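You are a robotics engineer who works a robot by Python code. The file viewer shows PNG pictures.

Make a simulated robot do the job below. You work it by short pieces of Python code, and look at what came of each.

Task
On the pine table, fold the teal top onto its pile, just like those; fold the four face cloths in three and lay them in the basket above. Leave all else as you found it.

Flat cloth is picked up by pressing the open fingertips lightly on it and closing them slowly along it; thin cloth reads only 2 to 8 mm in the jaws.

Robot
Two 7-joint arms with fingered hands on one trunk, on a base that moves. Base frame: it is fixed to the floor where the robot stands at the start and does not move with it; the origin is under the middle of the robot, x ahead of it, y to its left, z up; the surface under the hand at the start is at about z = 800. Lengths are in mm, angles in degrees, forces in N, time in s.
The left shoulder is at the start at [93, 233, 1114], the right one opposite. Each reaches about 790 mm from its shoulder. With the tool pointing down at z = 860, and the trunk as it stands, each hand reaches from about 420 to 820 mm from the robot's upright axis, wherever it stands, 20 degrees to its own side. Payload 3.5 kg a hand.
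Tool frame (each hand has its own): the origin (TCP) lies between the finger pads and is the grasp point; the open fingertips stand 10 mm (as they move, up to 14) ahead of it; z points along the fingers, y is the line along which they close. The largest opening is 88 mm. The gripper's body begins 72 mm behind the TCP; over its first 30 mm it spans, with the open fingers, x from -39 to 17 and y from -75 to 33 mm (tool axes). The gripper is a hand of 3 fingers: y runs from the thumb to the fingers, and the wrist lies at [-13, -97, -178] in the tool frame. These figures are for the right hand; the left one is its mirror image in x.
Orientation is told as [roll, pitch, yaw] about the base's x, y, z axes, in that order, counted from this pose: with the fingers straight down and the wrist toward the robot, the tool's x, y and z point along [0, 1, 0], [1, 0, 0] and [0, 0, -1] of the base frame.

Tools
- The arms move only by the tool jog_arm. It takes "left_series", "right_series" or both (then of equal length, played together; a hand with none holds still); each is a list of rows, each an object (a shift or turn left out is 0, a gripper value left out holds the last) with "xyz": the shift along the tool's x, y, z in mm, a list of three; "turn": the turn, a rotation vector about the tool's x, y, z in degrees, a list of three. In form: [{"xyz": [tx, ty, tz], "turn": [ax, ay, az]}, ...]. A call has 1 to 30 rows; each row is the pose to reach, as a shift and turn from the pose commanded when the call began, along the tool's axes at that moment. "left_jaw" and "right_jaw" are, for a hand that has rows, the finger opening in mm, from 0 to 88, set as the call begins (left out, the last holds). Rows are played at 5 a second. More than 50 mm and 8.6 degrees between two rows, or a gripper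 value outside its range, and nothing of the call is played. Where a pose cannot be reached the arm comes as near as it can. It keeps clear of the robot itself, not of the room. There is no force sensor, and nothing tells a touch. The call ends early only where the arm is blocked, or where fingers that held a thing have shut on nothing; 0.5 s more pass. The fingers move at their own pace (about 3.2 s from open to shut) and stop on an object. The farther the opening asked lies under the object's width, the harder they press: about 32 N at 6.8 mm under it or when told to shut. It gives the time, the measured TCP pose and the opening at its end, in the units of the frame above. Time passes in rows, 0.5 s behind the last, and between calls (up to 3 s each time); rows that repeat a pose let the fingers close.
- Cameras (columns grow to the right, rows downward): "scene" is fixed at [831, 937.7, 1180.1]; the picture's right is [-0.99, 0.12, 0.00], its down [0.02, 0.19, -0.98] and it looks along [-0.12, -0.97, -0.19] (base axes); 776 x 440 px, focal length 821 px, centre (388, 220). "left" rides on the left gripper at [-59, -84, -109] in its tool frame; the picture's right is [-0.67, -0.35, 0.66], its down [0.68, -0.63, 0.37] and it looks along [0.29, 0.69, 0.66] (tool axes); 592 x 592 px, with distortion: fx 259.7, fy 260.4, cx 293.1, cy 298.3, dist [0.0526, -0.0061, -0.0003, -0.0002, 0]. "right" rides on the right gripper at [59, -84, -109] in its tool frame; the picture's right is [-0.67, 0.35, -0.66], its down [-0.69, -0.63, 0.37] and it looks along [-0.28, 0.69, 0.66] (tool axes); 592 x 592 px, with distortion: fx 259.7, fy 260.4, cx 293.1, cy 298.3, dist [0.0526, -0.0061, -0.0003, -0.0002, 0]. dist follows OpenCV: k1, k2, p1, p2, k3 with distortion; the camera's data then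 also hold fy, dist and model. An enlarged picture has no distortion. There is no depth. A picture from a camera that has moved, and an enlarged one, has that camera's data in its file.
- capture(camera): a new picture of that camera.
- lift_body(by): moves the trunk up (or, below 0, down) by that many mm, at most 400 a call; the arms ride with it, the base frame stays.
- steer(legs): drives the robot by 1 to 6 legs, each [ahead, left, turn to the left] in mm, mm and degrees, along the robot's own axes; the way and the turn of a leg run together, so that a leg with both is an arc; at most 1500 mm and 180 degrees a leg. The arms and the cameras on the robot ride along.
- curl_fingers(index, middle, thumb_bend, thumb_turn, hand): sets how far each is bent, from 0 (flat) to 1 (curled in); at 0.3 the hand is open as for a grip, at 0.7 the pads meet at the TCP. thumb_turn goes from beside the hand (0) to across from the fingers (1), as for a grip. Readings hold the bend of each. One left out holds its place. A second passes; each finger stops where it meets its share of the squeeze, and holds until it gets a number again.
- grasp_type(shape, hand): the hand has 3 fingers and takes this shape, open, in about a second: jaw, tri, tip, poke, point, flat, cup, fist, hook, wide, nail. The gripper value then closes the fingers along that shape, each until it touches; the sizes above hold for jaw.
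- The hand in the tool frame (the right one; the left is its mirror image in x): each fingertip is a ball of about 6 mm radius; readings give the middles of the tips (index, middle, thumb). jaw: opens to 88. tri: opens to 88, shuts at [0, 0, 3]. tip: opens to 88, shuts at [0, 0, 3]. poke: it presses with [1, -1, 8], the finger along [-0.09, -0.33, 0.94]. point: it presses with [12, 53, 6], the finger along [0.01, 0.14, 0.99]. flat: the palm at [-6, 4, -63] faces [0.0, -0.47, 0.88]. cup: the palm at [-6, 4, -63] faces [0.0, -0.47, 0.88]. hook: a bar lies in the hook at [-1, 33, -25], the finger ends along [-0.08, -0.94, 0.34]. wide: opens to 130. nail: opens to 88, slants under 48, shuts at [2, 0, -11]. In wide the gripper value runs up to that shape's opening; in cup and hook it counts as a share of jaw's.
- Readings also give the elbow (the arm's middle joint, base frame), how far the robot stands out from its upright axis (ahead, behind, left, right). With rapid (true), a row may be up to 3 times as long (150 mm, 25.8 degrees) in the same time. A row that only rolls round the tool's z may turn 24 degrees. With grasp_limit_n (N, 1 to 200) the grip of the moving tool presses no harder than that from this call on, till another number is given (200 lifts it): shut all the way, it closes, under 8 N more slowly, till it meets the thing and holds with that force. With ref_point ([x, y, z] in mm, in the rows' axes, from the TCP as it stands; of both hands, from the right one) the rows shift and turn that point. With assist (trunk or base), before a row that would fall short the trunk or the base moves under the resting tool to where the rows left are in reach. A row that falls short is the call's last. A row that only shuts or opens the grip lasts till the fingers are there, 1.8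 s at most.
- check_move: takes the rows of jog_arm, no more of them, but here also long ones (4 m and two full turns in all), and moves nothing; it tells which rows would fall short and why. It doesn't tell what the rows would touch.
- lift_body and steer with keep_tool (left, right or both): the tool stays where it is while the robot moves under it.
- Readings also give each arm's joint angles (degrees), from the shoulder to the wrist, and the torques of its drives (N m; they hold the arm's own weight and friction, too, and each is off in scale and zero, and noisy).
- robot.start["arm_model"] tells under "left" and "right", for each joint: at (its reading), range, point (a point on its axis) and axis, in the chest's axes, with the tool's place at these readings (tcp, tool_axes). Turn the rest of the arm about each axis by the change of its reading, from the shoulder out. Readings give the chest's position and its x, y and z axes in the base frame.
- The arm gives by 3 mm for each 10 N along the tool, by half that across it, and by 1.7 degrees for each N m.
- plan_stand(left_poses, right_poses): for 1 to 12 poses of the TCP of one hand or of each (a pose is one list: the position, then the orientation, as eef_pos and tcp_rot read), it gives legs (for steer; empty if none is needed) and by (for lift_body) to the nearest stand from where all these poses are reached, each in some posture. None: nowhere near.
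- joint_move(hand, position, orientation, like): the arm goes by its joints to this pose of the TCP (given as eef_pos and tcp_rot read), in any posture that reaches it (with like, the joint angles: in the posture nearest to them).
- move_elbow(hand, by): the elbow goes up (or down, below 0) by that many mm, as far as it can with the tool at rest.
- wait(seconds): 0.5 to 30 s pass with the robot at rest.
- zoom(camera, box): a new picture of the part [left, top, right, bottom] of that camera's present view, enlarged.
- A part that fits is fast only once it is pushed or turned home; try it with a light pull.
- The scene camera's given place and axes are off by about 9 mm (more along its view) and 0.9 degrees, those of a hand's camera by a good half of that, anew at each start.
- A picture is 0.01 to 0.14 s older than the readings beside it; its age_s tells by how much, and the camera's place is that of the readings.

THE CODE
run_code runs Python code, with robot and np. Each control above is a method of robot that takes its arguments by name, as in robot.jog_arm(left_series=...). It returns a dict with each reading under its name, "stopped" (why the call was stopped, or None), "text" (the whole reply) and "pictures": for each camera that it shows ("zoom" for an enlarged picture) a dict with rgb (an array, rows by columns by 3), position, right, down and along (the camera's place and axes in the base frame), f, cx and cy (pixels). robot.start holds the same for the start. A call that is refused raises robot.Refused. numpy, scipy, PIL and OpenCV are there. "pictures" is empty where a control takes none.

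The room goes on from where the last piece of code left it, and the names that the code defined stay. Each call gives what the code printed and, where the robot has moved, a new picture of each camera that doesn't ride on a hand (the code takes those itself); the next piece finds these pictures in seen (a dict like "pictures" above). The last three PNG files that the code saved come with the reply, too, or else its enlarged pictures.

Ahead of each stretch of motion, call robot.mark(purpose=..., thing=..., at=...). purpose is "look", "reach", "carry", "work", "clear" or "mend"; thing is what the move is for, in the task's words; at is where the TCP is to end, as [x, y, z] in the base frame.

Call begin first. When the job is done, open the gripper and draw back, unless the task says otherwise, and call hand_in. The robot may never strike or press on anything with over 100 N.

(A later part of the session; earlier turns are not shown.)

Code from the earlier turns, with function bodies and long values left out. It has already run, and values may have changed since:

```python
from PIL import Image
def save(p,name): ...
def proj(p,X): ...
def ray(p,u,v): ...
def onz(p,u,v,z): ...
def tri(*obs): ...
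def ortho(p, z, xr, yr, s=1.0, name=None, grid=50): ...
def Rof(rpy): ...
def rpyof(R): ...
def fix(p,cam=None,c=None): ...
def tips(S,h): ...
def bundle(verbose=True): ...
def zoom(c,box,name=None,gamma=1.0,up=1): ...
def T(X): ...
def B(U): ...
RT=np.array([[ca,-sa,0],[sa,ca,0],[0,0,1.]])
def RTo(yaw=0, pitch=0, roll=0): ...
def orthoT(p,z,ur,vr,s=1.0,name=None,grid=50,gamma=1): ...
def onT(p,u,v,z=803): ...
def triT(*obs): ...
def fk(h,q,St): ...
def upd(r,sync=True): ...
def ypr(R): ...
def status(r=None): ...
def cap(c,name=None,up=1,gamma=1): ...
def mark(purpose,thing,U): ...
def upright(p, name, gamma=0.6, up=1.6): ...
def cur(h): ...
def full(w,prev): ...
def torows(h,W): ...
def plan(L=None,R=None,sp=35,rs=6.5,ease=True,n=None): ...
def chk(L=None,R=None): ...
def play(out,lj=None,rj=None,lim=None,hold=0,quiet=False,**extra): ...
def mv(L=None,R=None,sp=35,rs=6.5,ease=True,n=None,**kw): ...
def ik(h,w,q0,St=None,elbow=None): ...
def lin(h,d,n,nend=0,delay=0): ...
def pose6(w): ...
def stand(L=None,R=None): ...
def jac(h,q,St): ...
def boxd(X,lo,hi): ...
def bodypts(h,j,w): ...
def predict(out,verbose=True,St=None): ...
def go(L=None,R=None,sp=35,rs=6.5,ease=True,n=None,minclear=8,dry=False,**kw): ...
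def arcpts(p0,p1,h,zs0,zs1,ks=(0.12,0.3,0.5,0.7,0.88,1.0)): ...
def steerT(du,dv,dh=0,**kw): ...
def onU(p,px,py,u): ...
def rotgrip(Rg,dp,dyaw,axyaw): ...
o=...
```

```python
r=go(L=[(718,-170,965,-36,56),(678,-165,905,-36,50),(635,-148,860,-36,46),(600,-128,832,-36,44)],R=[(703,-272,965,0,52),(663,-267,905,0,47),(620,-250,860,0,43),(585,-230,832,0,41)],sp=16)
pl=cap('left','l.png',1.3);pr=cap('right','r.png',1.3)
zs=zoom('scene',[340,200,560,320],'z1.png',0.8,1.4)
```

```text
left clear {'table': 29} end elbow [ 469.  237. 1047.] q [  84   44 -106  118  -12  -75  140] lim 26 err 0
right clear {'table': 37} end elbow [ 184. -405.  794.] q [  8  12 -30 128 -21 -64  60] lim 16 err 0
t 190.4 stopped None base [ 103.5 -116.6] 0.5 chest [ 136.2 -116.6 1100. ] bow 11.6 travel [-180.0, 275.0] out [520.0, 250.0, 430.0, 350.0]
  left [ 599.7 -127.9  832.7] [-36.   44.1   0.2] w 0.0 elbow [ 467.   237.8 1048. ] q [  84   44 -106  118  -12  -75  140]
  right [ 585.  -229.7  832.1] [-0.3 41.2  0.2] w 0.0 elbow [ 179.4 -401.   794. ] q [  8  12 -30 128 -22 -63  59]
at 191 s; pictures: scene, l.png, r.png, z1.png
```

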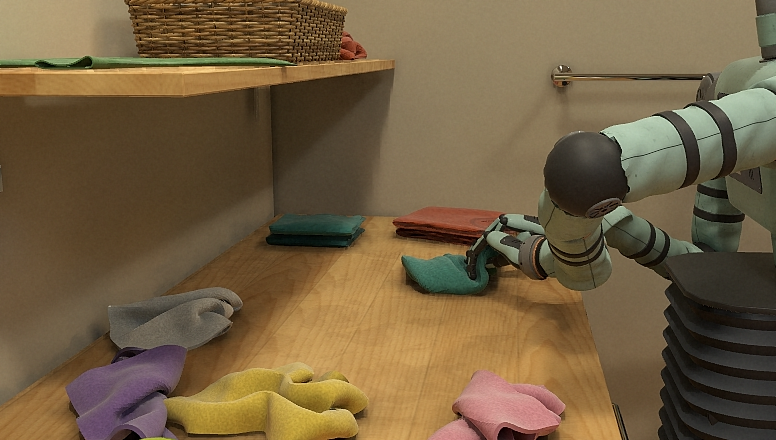

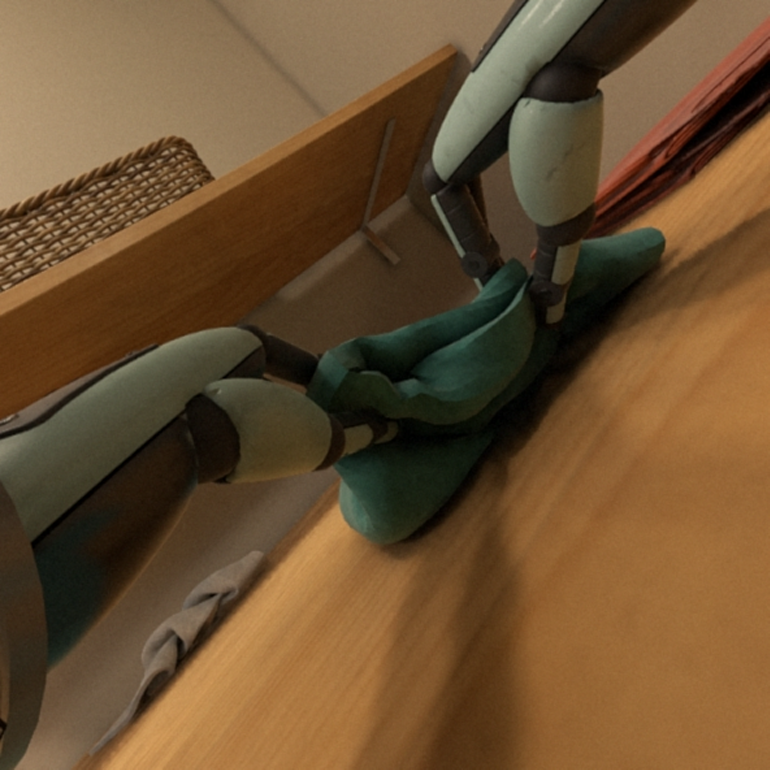

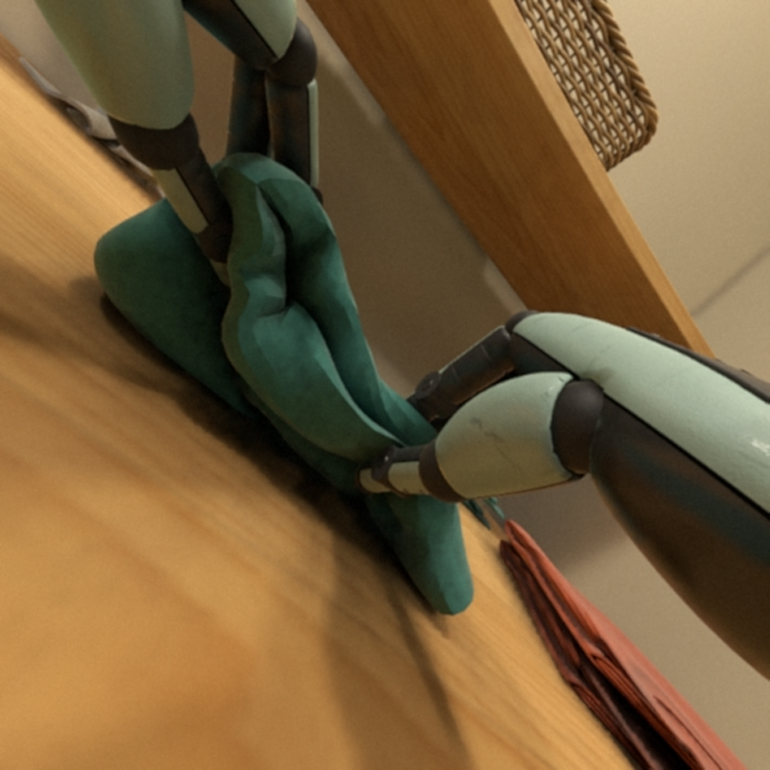

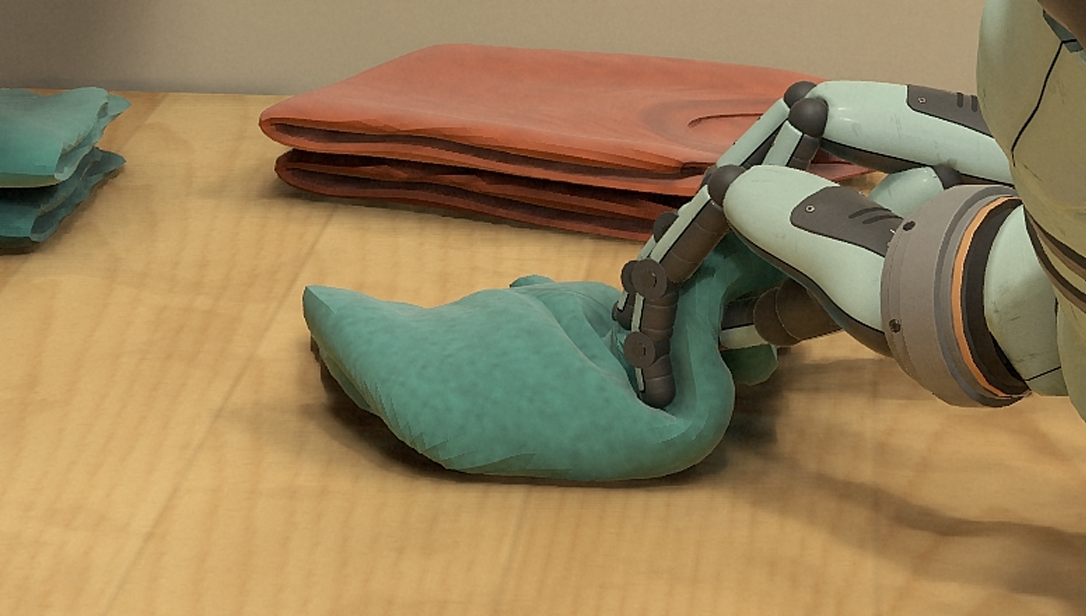

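```python
mark('mend','teal top: let go',[560,-20,930])
play({'left':lin('left',[-10,7,4],9),'right':lin('right',[-12,0,2],9)},lj=52,rj=46,quiet=True)
r=go(L=[(560,-95,845,-36,38),(555,-60,890,-42,18),(580,-30,930,-48,0)],R=[(540,-238,842,4,34),(540,-270,880,14,16),(570,-310,905,24,0)],sp=[14,25,25])
pl=cap('left','l.png',1.3);pr=cap('right','r.png',1.3)
a1=orthoT(pl,812,(520,810),(-360,-60),2.4)
a2=orthoT(pr,812,(520,810),(-360,-60),2.4)
Image.fromarray(np.hstack([a1,a2])).save('o1.png')
```

```text
left clear {'table': 35} end elbow [ 403.  195. 1324.] q [ 145   50 -144  121   47   -7   89] lim 2 err 0
right clear {'table': 28} end elbow [ 340. -406.  840.] q [  37   14    6  130   94 -157   66] lim 0 err 0
t 196.4 stopped None base [ 103.5 -116.6] 0.6 chest [ 136.8 -116.6 1099.7] bow 11.6 travel [-180.0, 275.0] out [530.0, 250.0, 380.0, 430.0]
  left [580.  -29.6 930.5] [-48.1   0.1   0.2] w 51.3 elbow [ 398.7  195.4 1328. ] q [ 146   50 -145  122   43   -7   93]
  right [ 570.5 -309.8  905.4] [23.9 -0.   0.1] w 45.5 elbow [ 340.8 -476.3  865. ] q [  36   28   -2  130   91 -139   67]
at 196 s; pictures: scene, l.png, r.png, o1.png
```

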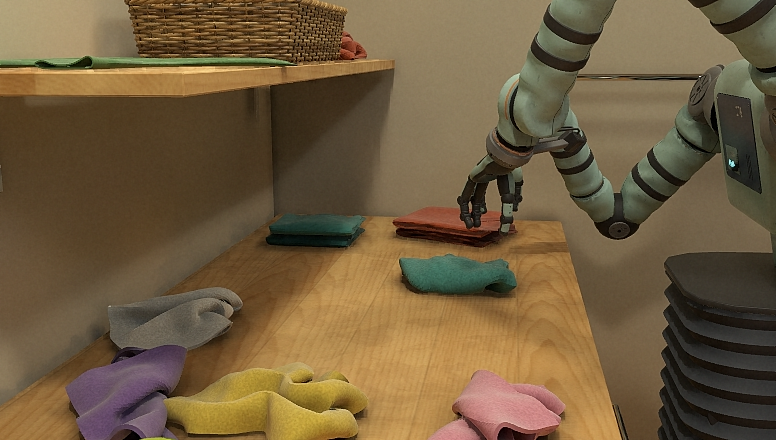

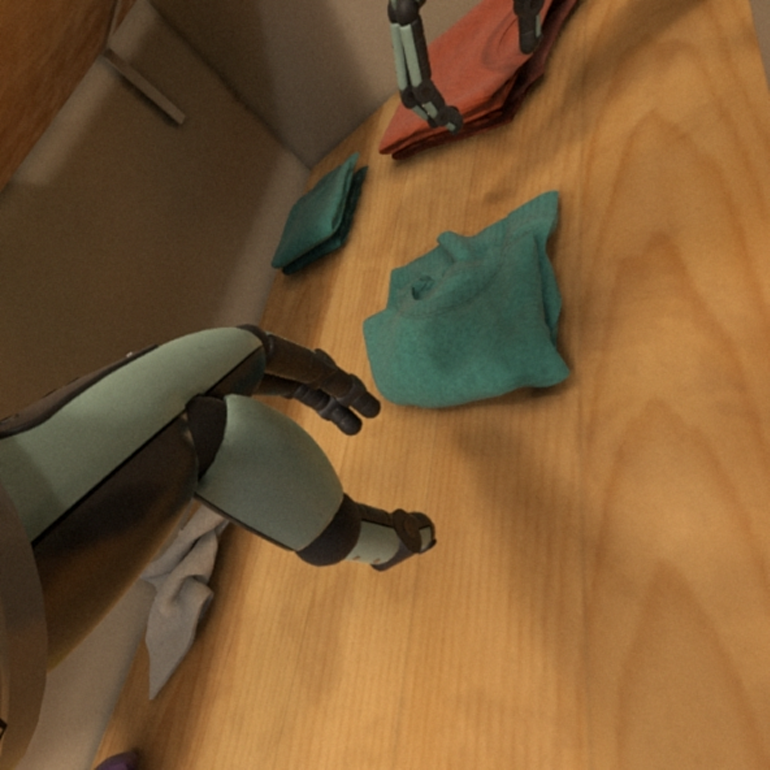

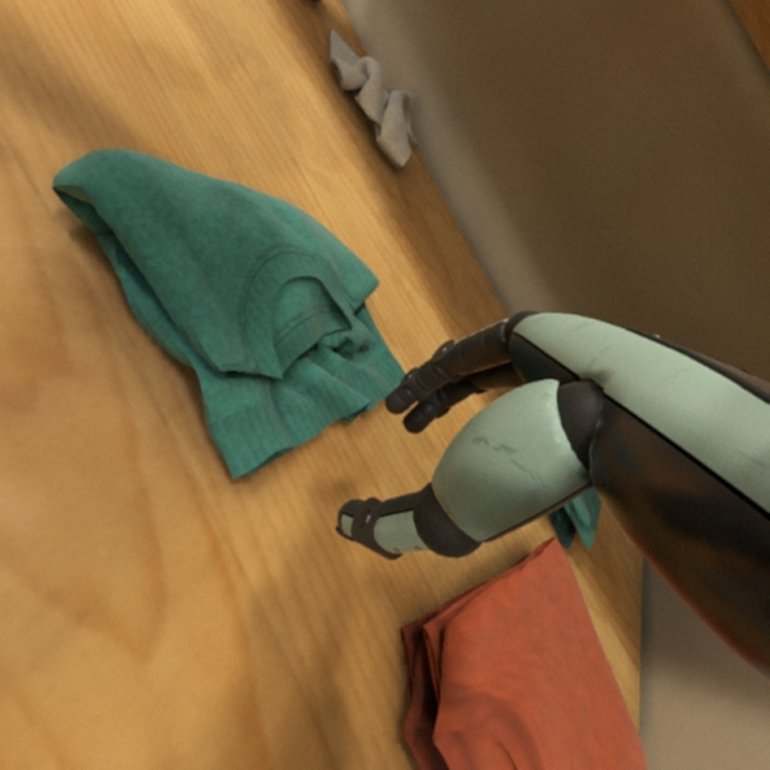

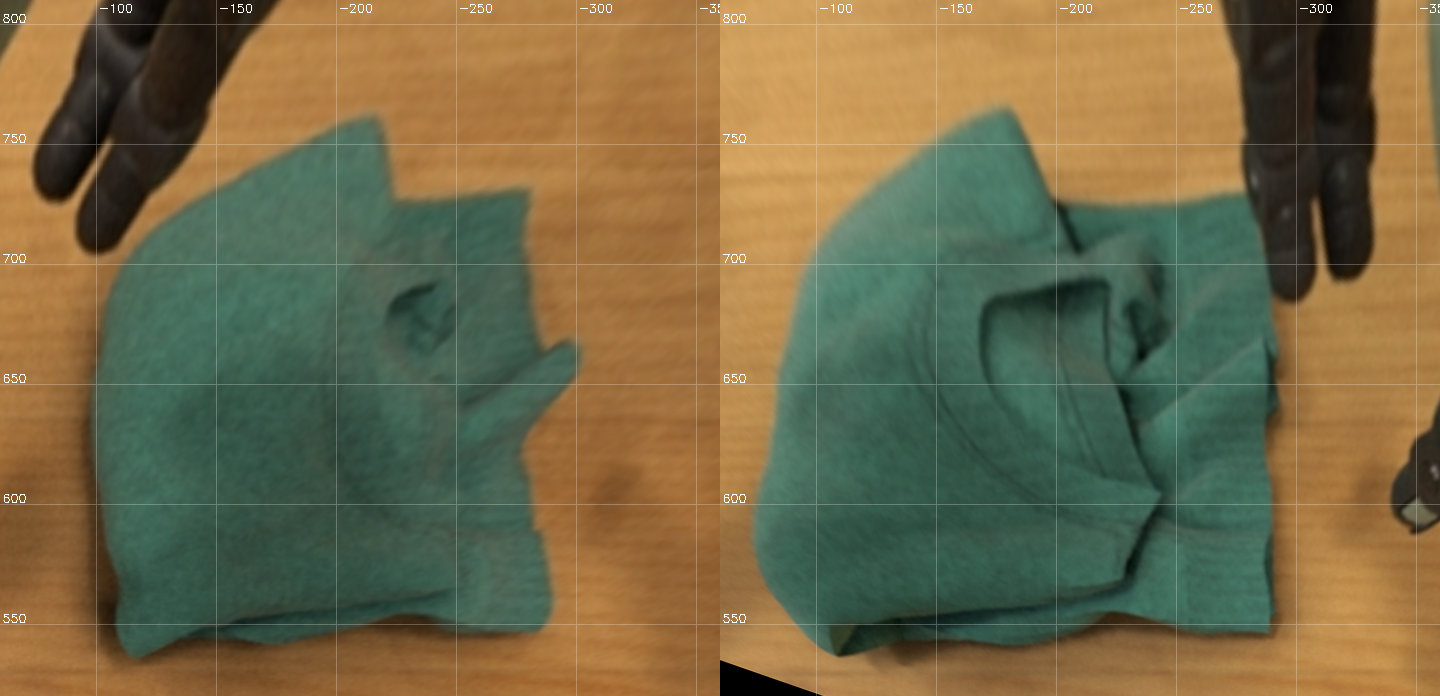

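```python
z1=zoom('right',[150,190,330,380],'z1.png',0.7,1.7)
z2=zoom('left',[270,135,450,320],'z2.png',0.7,1.7)
z3=zoom('scene',[390,235,525,310],'z3.png',0.7,1.5)
```

```text
at 196 s; pictures: z1.png, z2.png, z3.png
```

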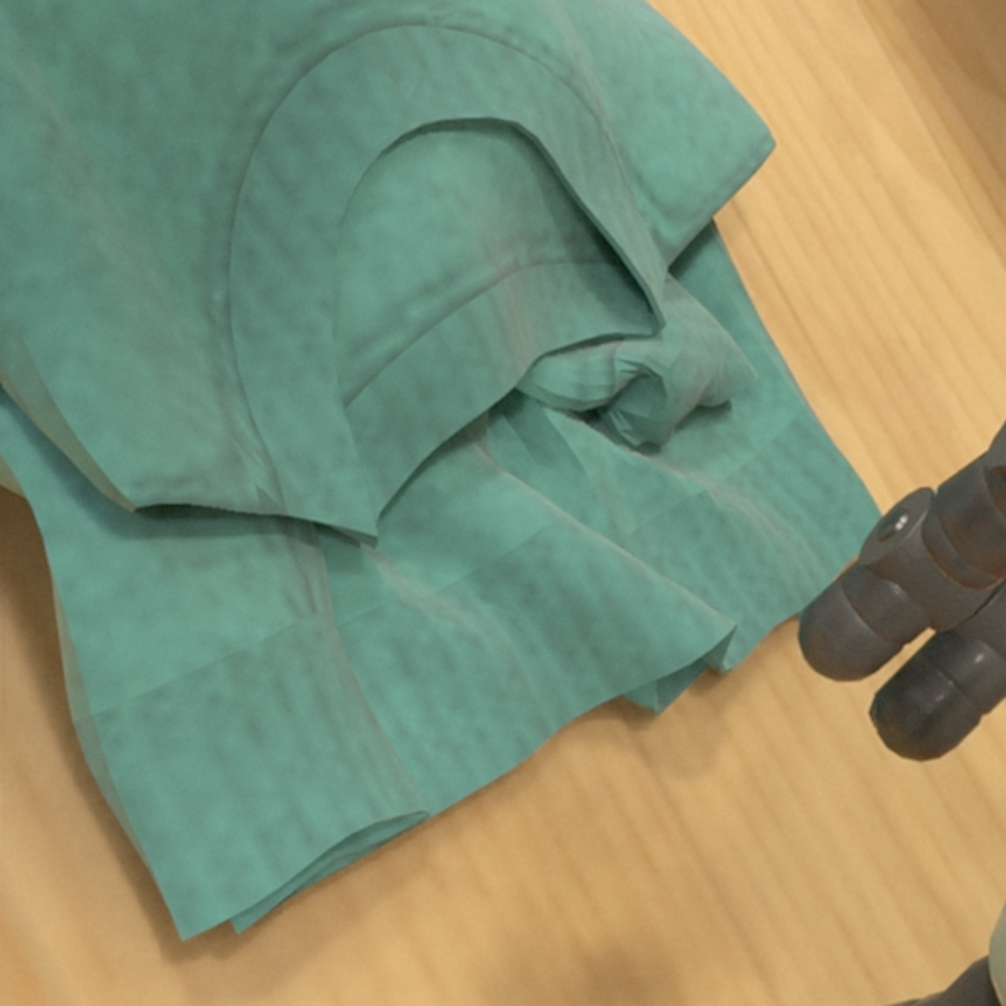

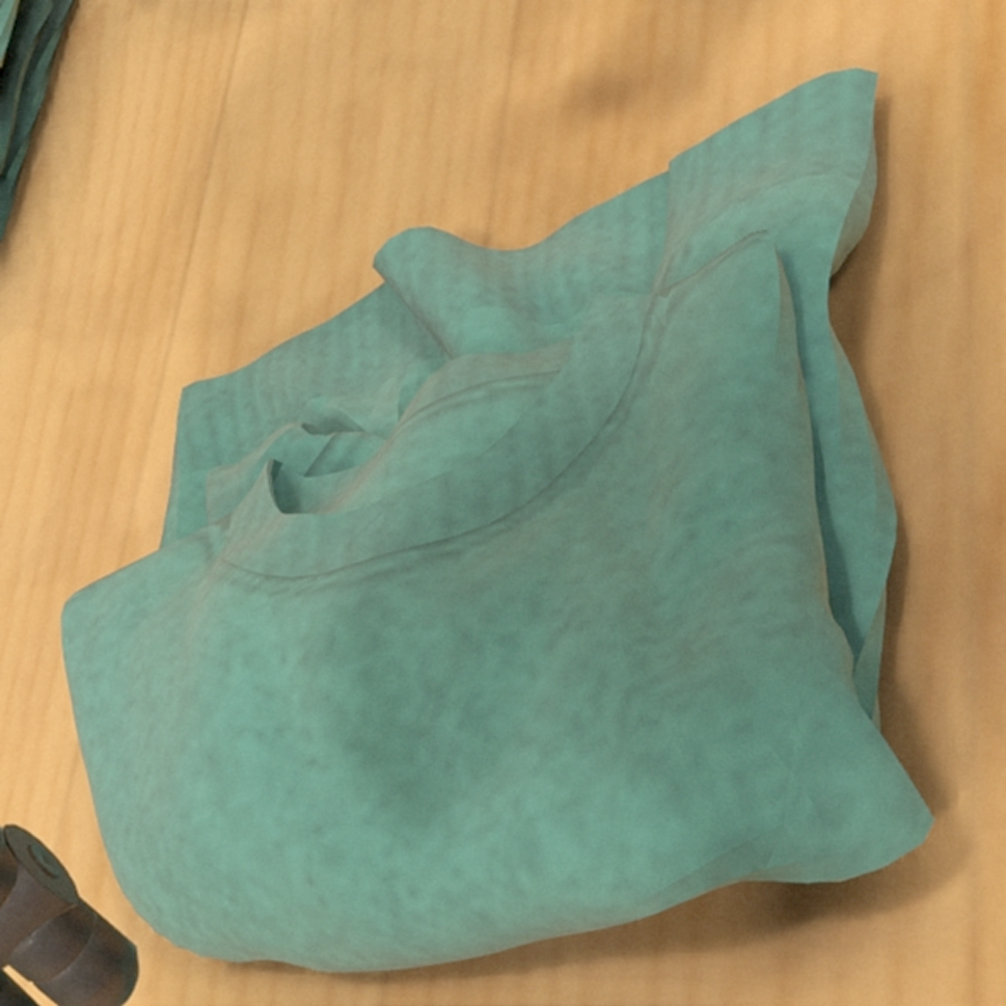

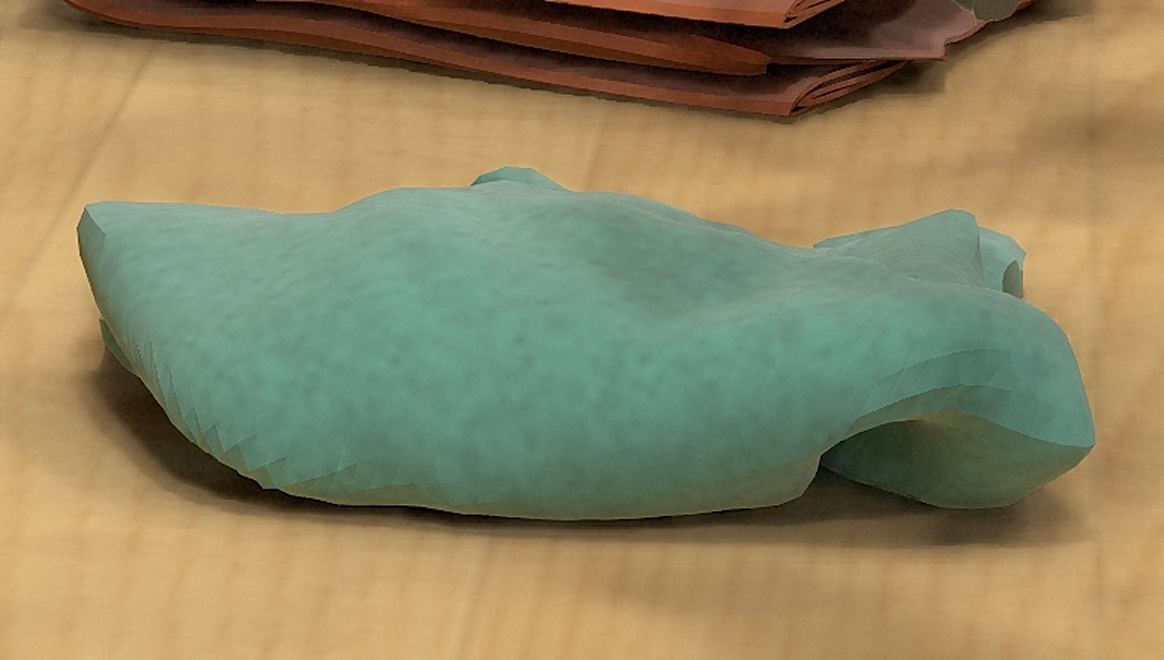

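```python
for n,a_,b_ in (('near tip',(377,540),(575,340)),('far tip',(660,330),(272,462)),('near sh',(133,510),(770,232)),('far sh',(775,145),(65,605)),('near hem',(183,938),(877,72)),('pleat',(735,628),(375,263)),('flap corner',(428,814),(668,165)),('collar mid',(520,378),(415,395))):
    print(n,triT((z1,a_[0]/1.7,a_[1]/1.7),(z2,b_[0]/1.7,b_[1]/1.7)))
print('far hem',onT(z2,182/1.7,387/1.7,803))
stand(L=[(985,-530,865,-75,10,25),(985,-345,812,-75,10,25)],R=[(865,-530,865,45,20,0),(865,-345,812,45,20,0)])
stand(L=[(985,-530,865,-70,30,30)],R=[(865,-530,865,30,30,0)])
stand(L=[(985,-530,865,-70,0,45)])
stand(R=[(985,-530,865,20,30,0)],L=[(865,-530,865,-60,40,0)])
```

```text
near tip (array([ 607.4, -244.6,  809.5]), [1.1, 1.1])
far tip (array([ 678.1, -226.4,  825. ]), [0.2, 0.2])
near sh (array([ 559.6, -233.9,  829.4]), [0.6, 0.6])
far sh (array([ 731.6, -194.4,  834.7]), [0.2, 0.2])
near hem (array([ 547.9, -288.6,  807.9]), [0.6, 0.6])
pleat (array([ 662.6, -286.5,  818.4]), [0.4, 0.4])
flap corner (array([ 591.9, -289.8,  806.5]), [0.2, 0.2])
collar mid (array([ 637.1, -229.1,  826.6]), [0.2, 0.2])
far hem [ 740.8 -290.6  803. ]
legs: None
by: None
legs: [[75.0, -375.0, 0.0]]
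by: -100.0
legs: [[75.0, -75.0, 0.0], [0.0, 0.0, -90.0]]
by: -100.0
legs: [[75.0, -375.0, 0.0]]
by: -100.0
at 196 s; pictures: scene
```

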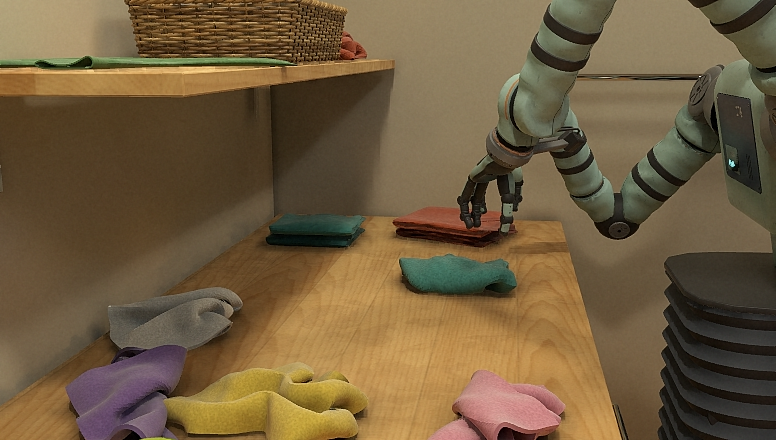

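```python
mark('mend','teal top: posture for refolding',[580,-30,930])
r=robot.move_elbow(hand='left',by=-200);upd(r)
r=robot.move_elbow(hand='right',by=130);upd(r);status()
r=robot.lift_body(by=-100,keep_tool='both');upd(r);status()
for h in ('left','right'):
    j,t,A=fk(h,r[h+'_joint angles'],r);print(h,T(j[1]))
```

```text
t 199.5 stopped None base [ 103.5 -116.6] 0.5 chest [ 136.8 -116.9 1099.7] bow 11.6 travel [-180.0, 275.0] out [530.0, 250.0, 500.0, 550.0]
  left [579.7 -29.9 930.1] [-48.1  -0.    0.2] w 51.3 elbow [ 420.   319.3 1131. ] q [ 89  67 -72 123  89 -63  52]
  right [ 570.4 -309.8  904.7] [23.9  0.1  0. ] w 45.5 elbow [ 343.  -594.9  996. ] q [ 45  64 -26 131  85 -96  68]
t 201.8 stopped None base [ 103.4 -116.7] 0.5 chest [ 184.4 -116.9  987.7] bow 21.0 travel [-80.0, 375.0] out [530.0, 250.0, 500.0, 560.0]
  left [579.4 -30.5 931.3] [-48.1  -0.    0.3] w 51.3 elbow [ 446.3  325.4 1075. ] q [112  76 -63 129 112 -76  58]
  right [ 569.9 -309.8  905.6] [23.9  0.1  0.1] w 45.5 elbow [ 396.2 -611.5  975. ] q [  69   79  -17  138  113 -105   82]
left [245.4 116.5 993.1]
right [ 240.3 -352.4  980.3]
at 202 s; pictures: scene
```

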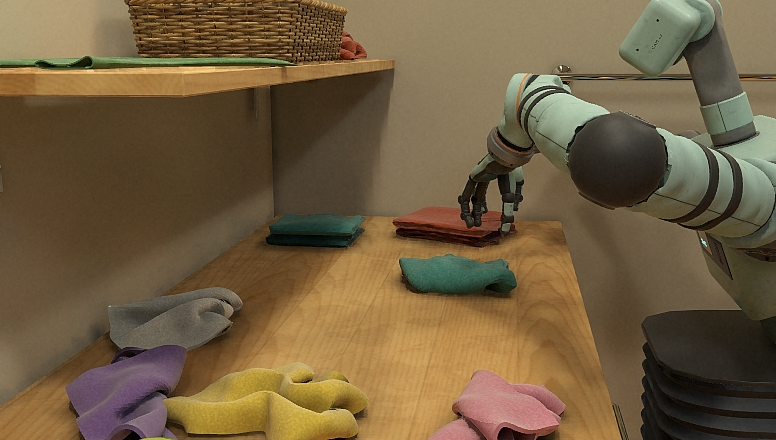

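```python
mark('mend','teal top: reopen the half fold',[718,-190,860])
r=steerT(-45,30,-0.5)
Lh=[(650,-90,915,-62,-5),(712,-180,875,-74,-15)]
Rh=[(545,-275,900,60,8),(570,-236,865,92,18)]
o=go(L=Lh,R=Rh,dry=True)
r=play(o,lj=36,rj=36)
pl=cap('left','l.png',1.3);pr=cap('right','r.png',1.3)
```

```text
t 203.3 stopped None base [ 58.3 -87.1] -0.6 chest [141.5 -87.5 987.5] bow 21.0 travel [-82.0, 372.0] out [530.0, 260.0, 500.0, 560.0]
  left [537.7  -4.4 930.1] [-48.6  -0.    0.2] w 51.3 elbow [ 406.7  353.  1074. ] q [112  76 -64 129 112 -76  58]
  right [ 525.6 -283.7  904.4] [23.4 -0.   0.2] w 45.5 elbow [ 348.3 -584.1  975. ] q [  69   79  -18  138  113 -105   82]
left clear {'shelf': 81, 'table': 108} end elbow [ 488.   46. 1030.] q [119  12 -67  31 127 -95  -1] lim 19 err 0
right clear {'wall': 61, 'rail': 89, 'table': -16} end elbow [ 390. -505.  836.] q [  58   48   -6  106  139 -108   -4] lim 7 err 0
off left 18.2
off right 12.6
left joints allow a turn about the tool's z of: [10.0, -90.0]
right joints allow a turn about the tool's z of: [130.0, -40.0]
stopped in row 13 (right hand): the arm was blocked; the commanded pose is now the measured one
t 206.4 stopped stopped in row 13 (right hand): the arm was blocked; the commanded pose is now the measured one base [ 58.4 -87. ] -0.6 chest [142.2 -87.2 987.5] bow 21.1 travel [-83.0, 372.0] out [700.0, 260.0, 300.0, 510.0]
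  left [ 705.6 -165.1  883.2] [-72.8 -13.4  -0.4] w 34.8 elbow [ 498.6   90.9 1032. ] q [117  21 -66  46 126 -94   6]
  right [ 565.1 -244.4  873. ] [87.2 16.2  0.3] w 36.5 elbow [ 381.2 -518.2  844. ] q [  58   51   -5  110  136 -106    1]
Traceback (most recent call last):
  File "code77", line 7, in <module>
    r=play(o,lj=36,rj=36)
  File "code13", line 71, in play
    status();raise RuntimeError('move ended short')
             ^^^^^^^^^^^^^^^^^^^^^^^^^^^^^^^^^^^^^^
RuntimeError: move ended short
at 206 s; pictures: scene
```

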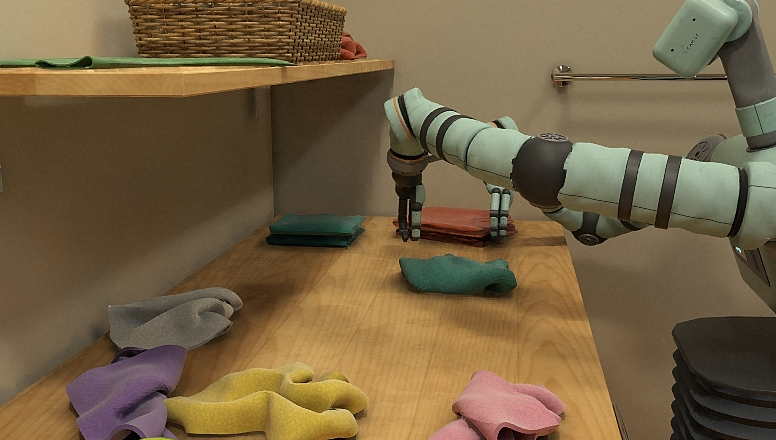

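```python
_play=play
def play(out,minclear=8,checked=False,**kw):
    if not checked:
        w=predict(out,verbose=False)
        if w<minclear:
            predict(out);raise RuntimeError('too close, not moved')
    return _play(out,**kw)
def go(L=None,R=None,sp=35,rs=6.5,ease=True,n=None,minclear=8,dry=False,**kw):
    out=plan(L,R,sp,rs,ease,n)
    w=predict(out)
    N=len(next(iter(out.values())));idx=np.unique(np.linspace(0,N-1,min(N,30)).round().astype(int))
    t=robot.check_move(**{h+'_series':torows(h,W[idx]) for h,W in out.items()})['text']
    if 'every row is in reach' not in t:
        print('\n'.join(l for l in t.split('\n') if 'fingertips at' not in l))
        if not dry: raise RuntimeError('not in reach')
    if dry: return out
    if w<minclear: raise RuntimeError('too close, not moved')
    return _play(out,**kw)
mark('mend','right elbow clear of the table',[565,-244,873])
r=robot.move_elbow(hand='right',by=150);upd(r);status()
pl=cap('left','l.png',1.3);pr=cap('right','r.png',1.3)
o=go(L=[(716,-186,832,-74,-15),(715,-120,920,-80,-5),(705,-20,915,-84,5),(700,48,830,-84,15)],R=[(572,-228,828,92,18),(570,-150,920,92,8),(565,-30,915,90,-5),(560,46,830,90,-15)],dry=True)
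```

```text
t 207.8 stopped None base [ 58.4 -87.1] -0.6 chest [141.8 -88.5 988.3] bow 21.0 travel [-83.0, 372.0] out [700.0, 260.0, 300.0, 560.0]
  left [ 705.4 -166.1  883.1] [-72.7 -13.4  -0.4] w 34.8 elbow [ 498.6   90.9 1032. ] q [117  21 -66  46 126 -94   6]
  right [ 565.1 -245.   872.9] [87.1 16.2  0.3] w 36.5 elbow [ 355.5 -580.1  994. ] q [ 78  82 -48 112 149 -65 -32]
left clear {'shelf': 63, 'table': 54} end elbow [447. 315. 924.] q [ 80  55 -41  76 138 -83 -31] lim 25 err 0
right clear {'wall': 70, 'rail': 83, 'table': 63} end elbow [ 497. -278. 1038.] q [119  23 -80  78 125 -77  11] lim 15 err 0
at 208 s; pictures: scene, l.png, r.png
```

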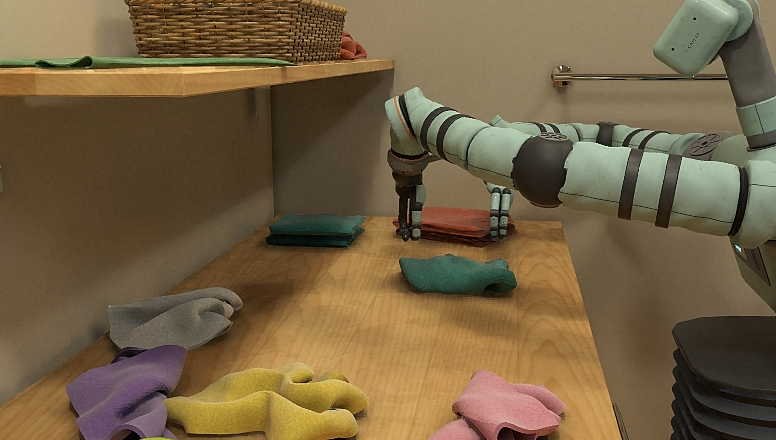

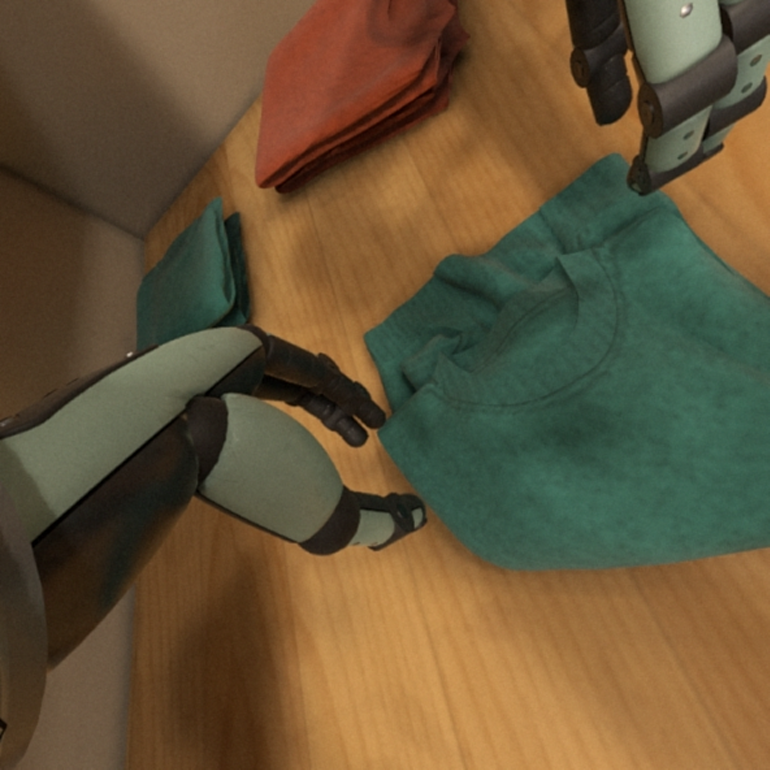

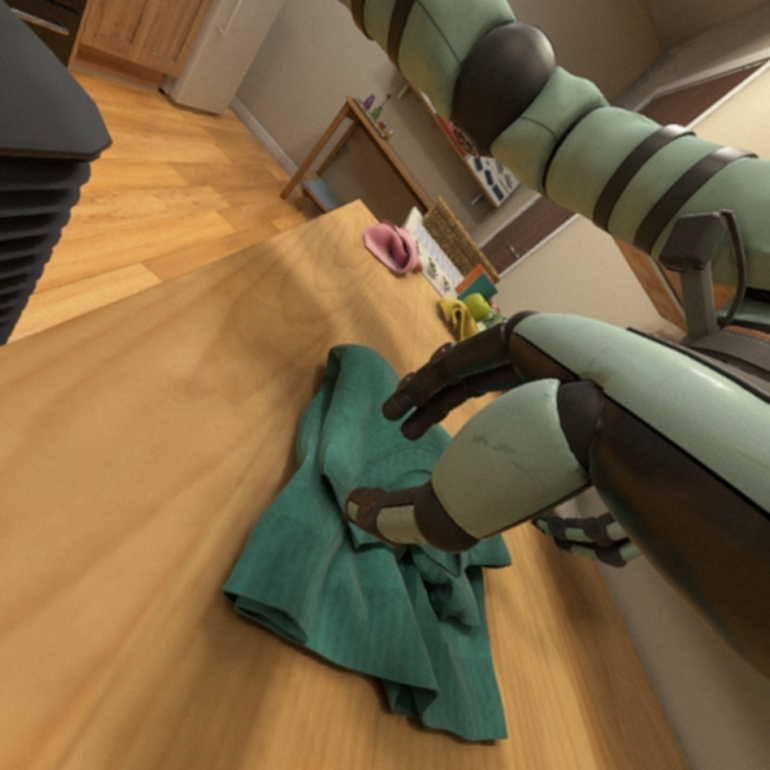

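```python
mark('mend','teal top: pinch shoulders',[718,-184,828])
go(L=[(716,-186,858,-74,-15),(718,-187,828,-74,-15)],R=[(572,-228,856,92,18),(573,-225,826,92,18)],sp=[16,10],quiet=True)
r=play({'left':lin('left',[-1,5,0],6,4),'right':lin('right',[0,5,0],6,4)},lj=0,rj=0,lim=16)
print(r['left_fingertips'],r['right_fingertips'])
r=go(L=[(716,-172,862,-76,-12)],R=[(572,-208,860,92,15)],sp=12)
pl=cap('left','l.png',1.3);pr=cap('right','r.png',1.3)
```

```text
left clear {'shelf': 83, 'table': 61} end elbow [ 484.   28. 1006.] q [116   8 -66  24 123 -91  -7] lim 21 err 0
right clear {'wall': 71, 'rail': 74, 'table': 77} end elbow [ 379. -564.  957.] q [ 75  74 -50 106 147 -65 -40] lim 13 err 0
t 214.9 stopped None base [ 58.4 -87.1] -0.6 chest [141.9 -88.4 988.6] bow 21.0 travel [-83.0, 372.0] out [710.0, 260.0, 300.0, 540.0]
  left [ 716.4 -180.9  828.1] [-73.7 -14.6  -0.4] w 0.0 elbow [ 491.6   55.8 1005. ] q [114  13 -66  35 122 -90  -2]
  right [ 572.9 -219.6  826.8] [92.2 17.7  0.2] w 0.0 elbow [ 378.7 -562.4  961. ] q [ 76  74 -50 108 146 -64 -38]
[[-6.0, 1.9, 3.6], [7.1, 1.4, 4.0], [0.4, -9.3, 4.6]] [[4.9, 2.3, 3.1], [-7.1, 0.4, 4.2], [0.6, -8.4, 3.5]]
left clear {'shelf': 86, 'table': 69} end elbow [ 498.   71. 1016.] q [115  16 -64  37 124 -92  -3] lim 29 err 0
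right clear {'wall': 84, 'rail': 87, 'table': 85} end elbow [ 393. -554.  979.] q [ 83  74 -52 108 146 -67 -31] lim 17 err 0
t 216.5 stopped None base [ 58.4 -87.1] -0.6 chest [142.  -88.5 988.6] bow 21.0 travel [-83.0, 372.0] out [710.0, 260.0, 300.0, 540.0]
  left [ 714.5 -171.2  862. ] [-76.  -11.7  -0.4] w 0.0 elbow [ 498.1   81.4 1017. ] q [114  18 -63  42 123 -92  -1]
  right [ 572.  -207.5  860.1] [92.1 15.1  0.1] w 0.0 elbow [ 390.2 -555.1  981. ] q [ 83  74 -52 108 145 -67 -30]
at 217 s; pictures: scene, l.png, r.png
```

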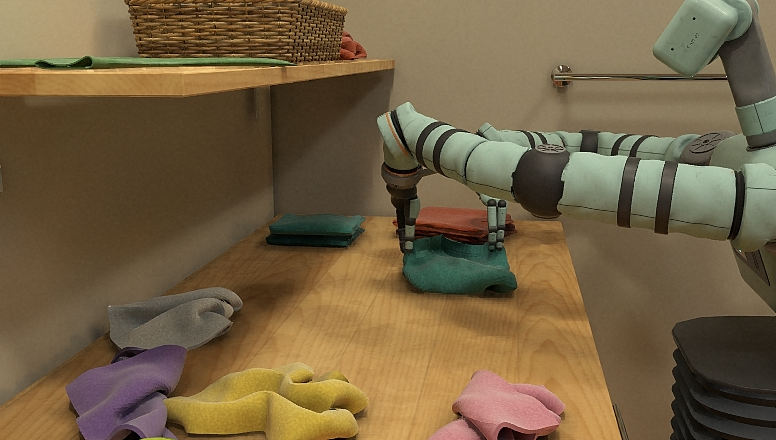

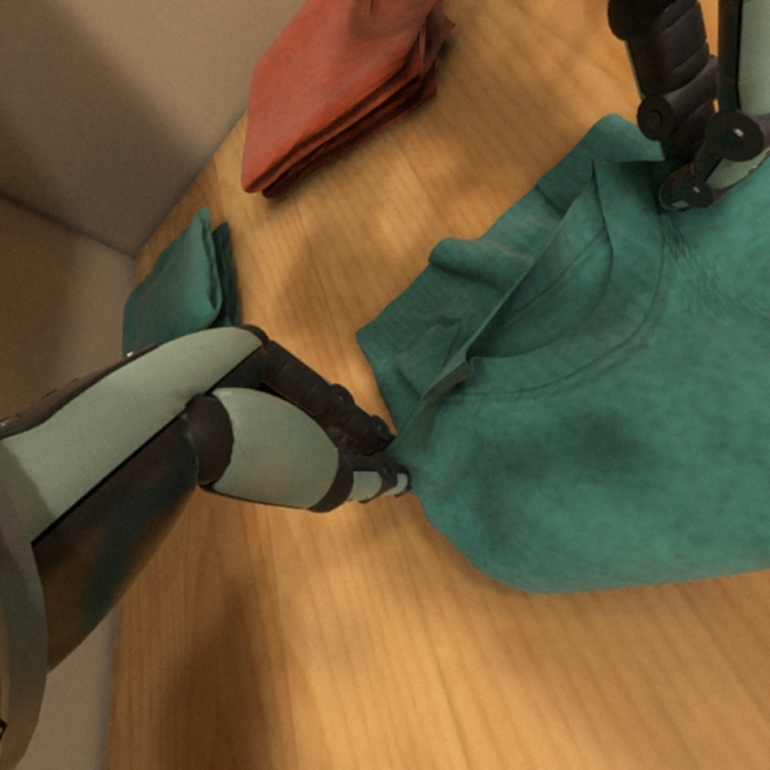

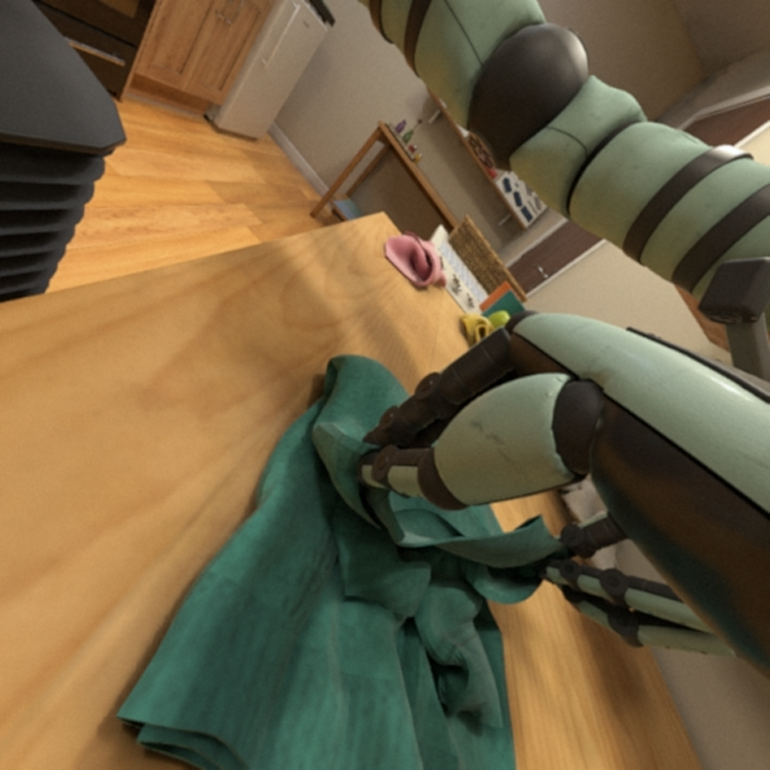

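```python
mark('mend','teal top: reopen the half fold',[700,50,825])
r=go(L=[(712,-120,920,-80,-5),(706,-55,925,-83,2),(702,10,880,-84,10),(700,50,826,-84,15)],R=[(570,-140,925,92,8),(566,-62,928,90,0),(562,8,880,90,-8),(560,48,826,90,-14)],sp=20)
pl=cap('left','l.png',1.3);pr=cap('right','r.png',1.3)
zs=zoom('scene',[370,230,550,340],'z1.png',0.8,1.4)
```

```text
left clear {'shelf': 65, 'table': 48} end elbow [446. 315. 919.] q [ 79  55 -39  76 137 -84 -31] lim 26 err 0
right clear {'wall': 95, 'rail': 82, 'table': 60} end elbow [ 498. -280. 1033.] q [118  23 -79  79 124 -76  11] lim 18 err 0
t 221.6 stopped None base [ 58.4 -87.1] -0.6 chest [142.5 -85.9 987.4] bow 21.1 travel [-83.0, 372.0] out [690.0, 260.0, 490.0, 300.0]
  left [699.4  50.2 825.6] [-84.   15.2  -0.4] w 0.0 elbow [442.5 320.1 925. ] q [ 80  56 -41  77 138 -82 -31]
  right [560.6  51.1 825.3] [ 90.1 -14.4   0.1] w 0.0 elbow [ 494.9 -276.9 1038. ] q [119  23 -80  79 124 -76  11]
at 222 s; pictures: scene, l.png, r.png, z1.png
```

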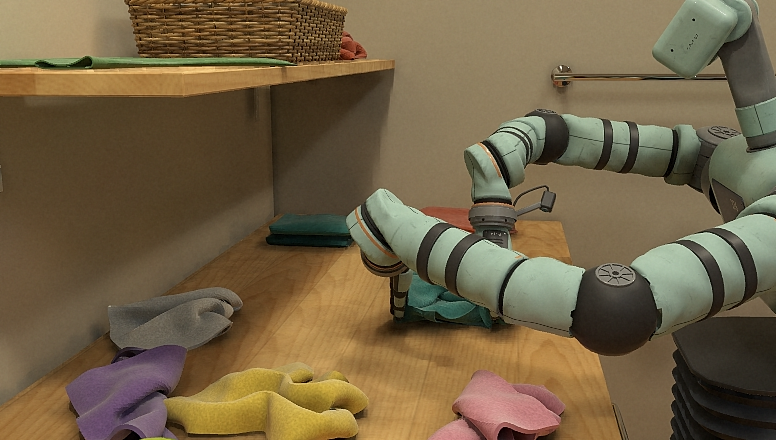

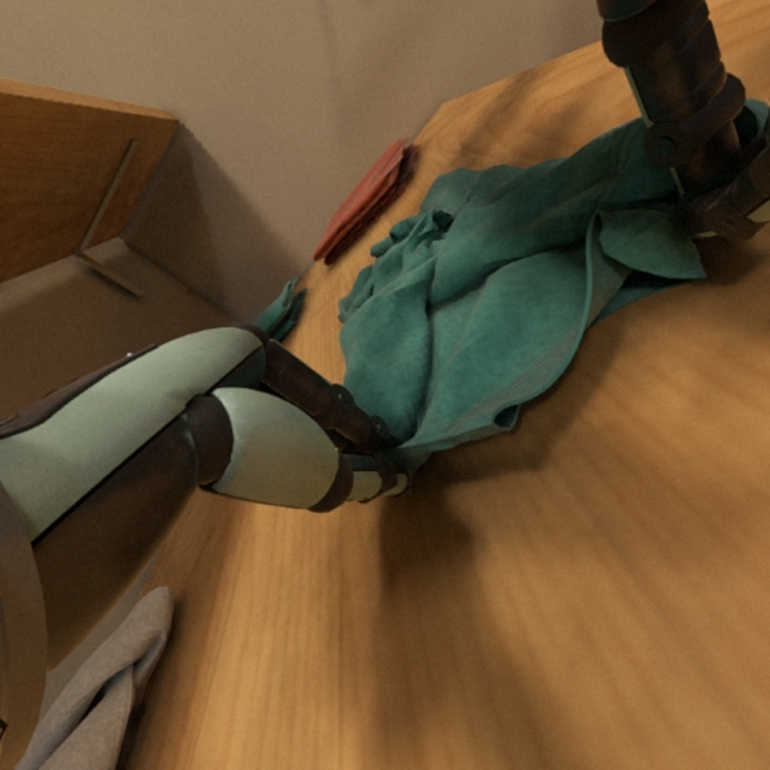

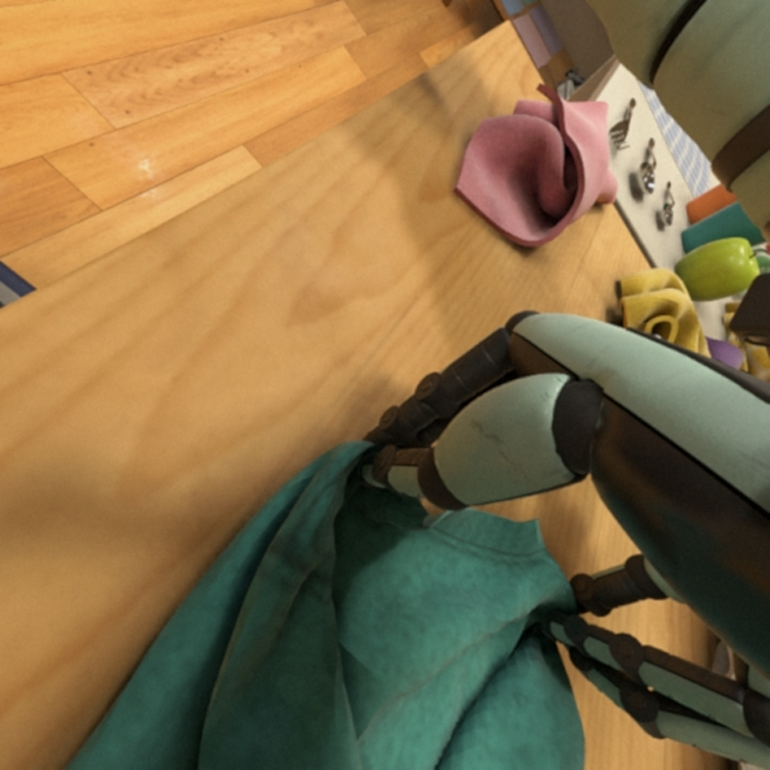

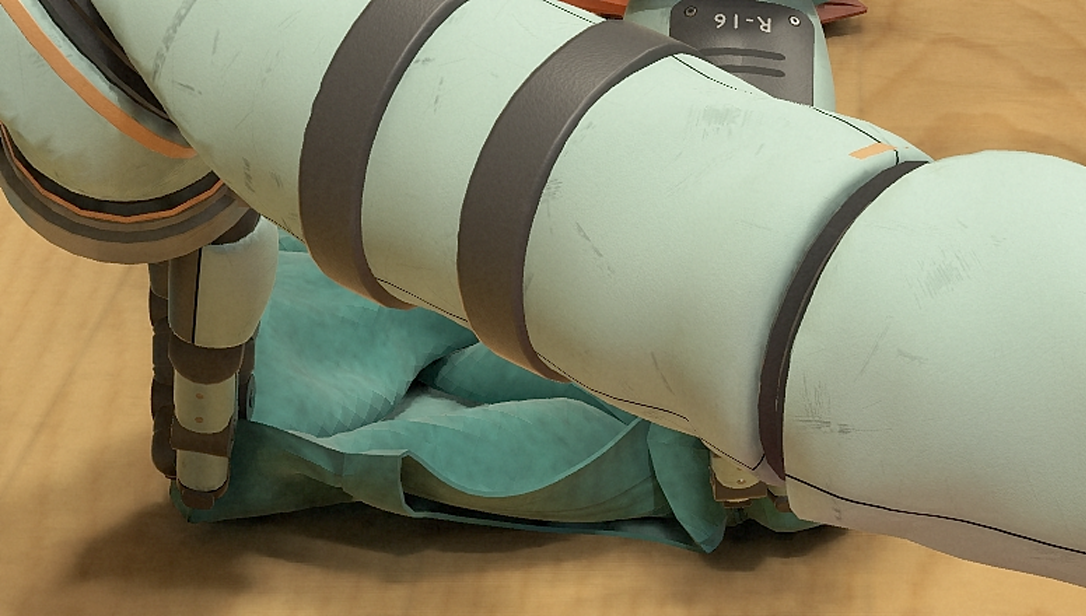

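```python
go(L=[(704,62,819,-84,15)],R=[(556,60,819,90,-14)],sp=8,quiet=True)
play({'left':lin('left',[0,12,8],6),'right':lin('right',[0,12,8],6)},lj=34,rj=34,quiet=True)
r=go(L=[(700,74,870,-80,10),(640,20,945,-55,0),(620,-20,965,-40,0)],R=[(556,68,870,88,-10),(550,-120,920,55,0),(570,-300,935,15,0)],sp=35)
pl=cap('left','l.png',1.3);pr=cap('right','r.png',1.3)
a1=orthoT(pl,810,(500,790),(-340,110),2)
a2=orthoT(pr,810,(500,790),(-340,110),2)
Image.fromarray(np.vstack([a1,a2])).save('o1.png')
```

```text
left clear {'table': 49} end elbow [445. 320. 920.] q [ 79  56 -41  74 139 -83 -33] lim 24 err 0
right clear {'table': 53} end elbow [ 497. -269. 1031.] q [118  21 -80  78 123 -74  11] lim 40 err 0
left clear {'shelf': 118, 'table': 72} end elbow [ 449.  310. 1070.] q [114  65 -62 108 113 -85  59] lim 24 err 0
right clear {'wall': 70, 'rail': -3, 'table': 88} end elbow [ 317. -574. 1104.] q [127  95 -86 130 107 -76  74] lim 14 err 0
Traceback (most recent call last):
  File "code81", line 4, in <module>
    r=go(L=[(700,74,870,-80,10),(640,20,945,-55,0),(620,-20,965,-40,0)],R=[(556,68,870,88,-10),(550,-120,920,55,0),(570,-300,935,15,0)],sp=35)
  File "code78", line 18, in go
    if w<minclear: raise RuntimeError('too close, not moved')
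                   ^^^^^^^^^^^^^^^^^^^^^^^^^^^^^^^^^^^^^^^^^^
RuntimeError: too close, not moved
at 225 s; pictures: scene
```

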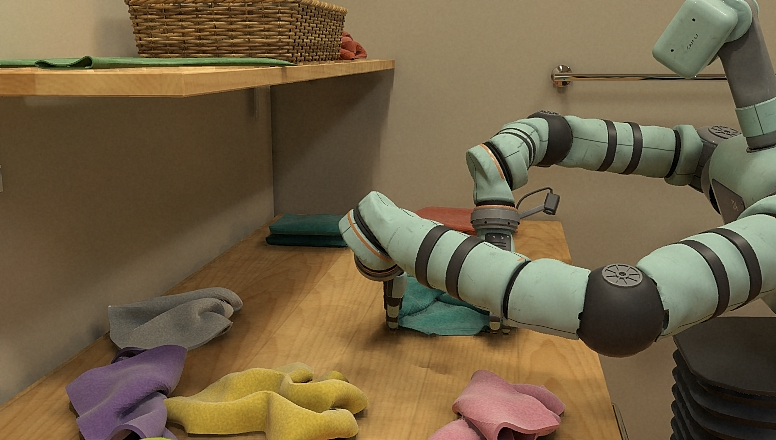

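```python
r=go(L=[(700,74,870,-80,10),(640,20,945,-55,0),(620,-20,965,-40,0)],R=[(556,68,870,88,-10),(580,-120,900,55,0),(640,-285,895,10,5)],sp=35,minclear=25)
pl=cap('left','l.png',1.3);pr=cap('right','r.png',1.3)
a1=orthoT(pl,810,(500,790),(-340,110),2)
a2=orthoT(pr,810,(500,790),(-340,110),2)
Image.fromarray(np.vstack([a1,a2])).save('o1.png')
```

```text
left clear {'shelf': 118, 'table': 72} end elbow [ 449.  310. 1070.] q [114  65 -62 108 113 -85  59] lim 24 err 0
right clear {'wall': 92, 'rail': 21, 'table': 88} end elbow [ 367. -552. 1088.] q [119  84 -87 121  89 -70  82] lim 20 err 0
Traceback (most recent call last):
  File "code82", line 2, in <module>
    r=go(L=[(700,74,870,-80,10),(640,20,945,-55,0),(620,-20,965,-40,0)],R=[(556,68,870,88,-10),(580,-120,900,55,0),(640,-285,895,10,5)],sp=35,minclear=25)
  File "code78", line 18, in go
    if w<minclear: raise RuntimeError('too close, not moved')
                   ^^^^^^^^^^^^^^^^^^^^^^^^^^^^^^^^^^^^^^^^^^
RuntimeError: too close, not moved
at 225 s; pictures: scene
```

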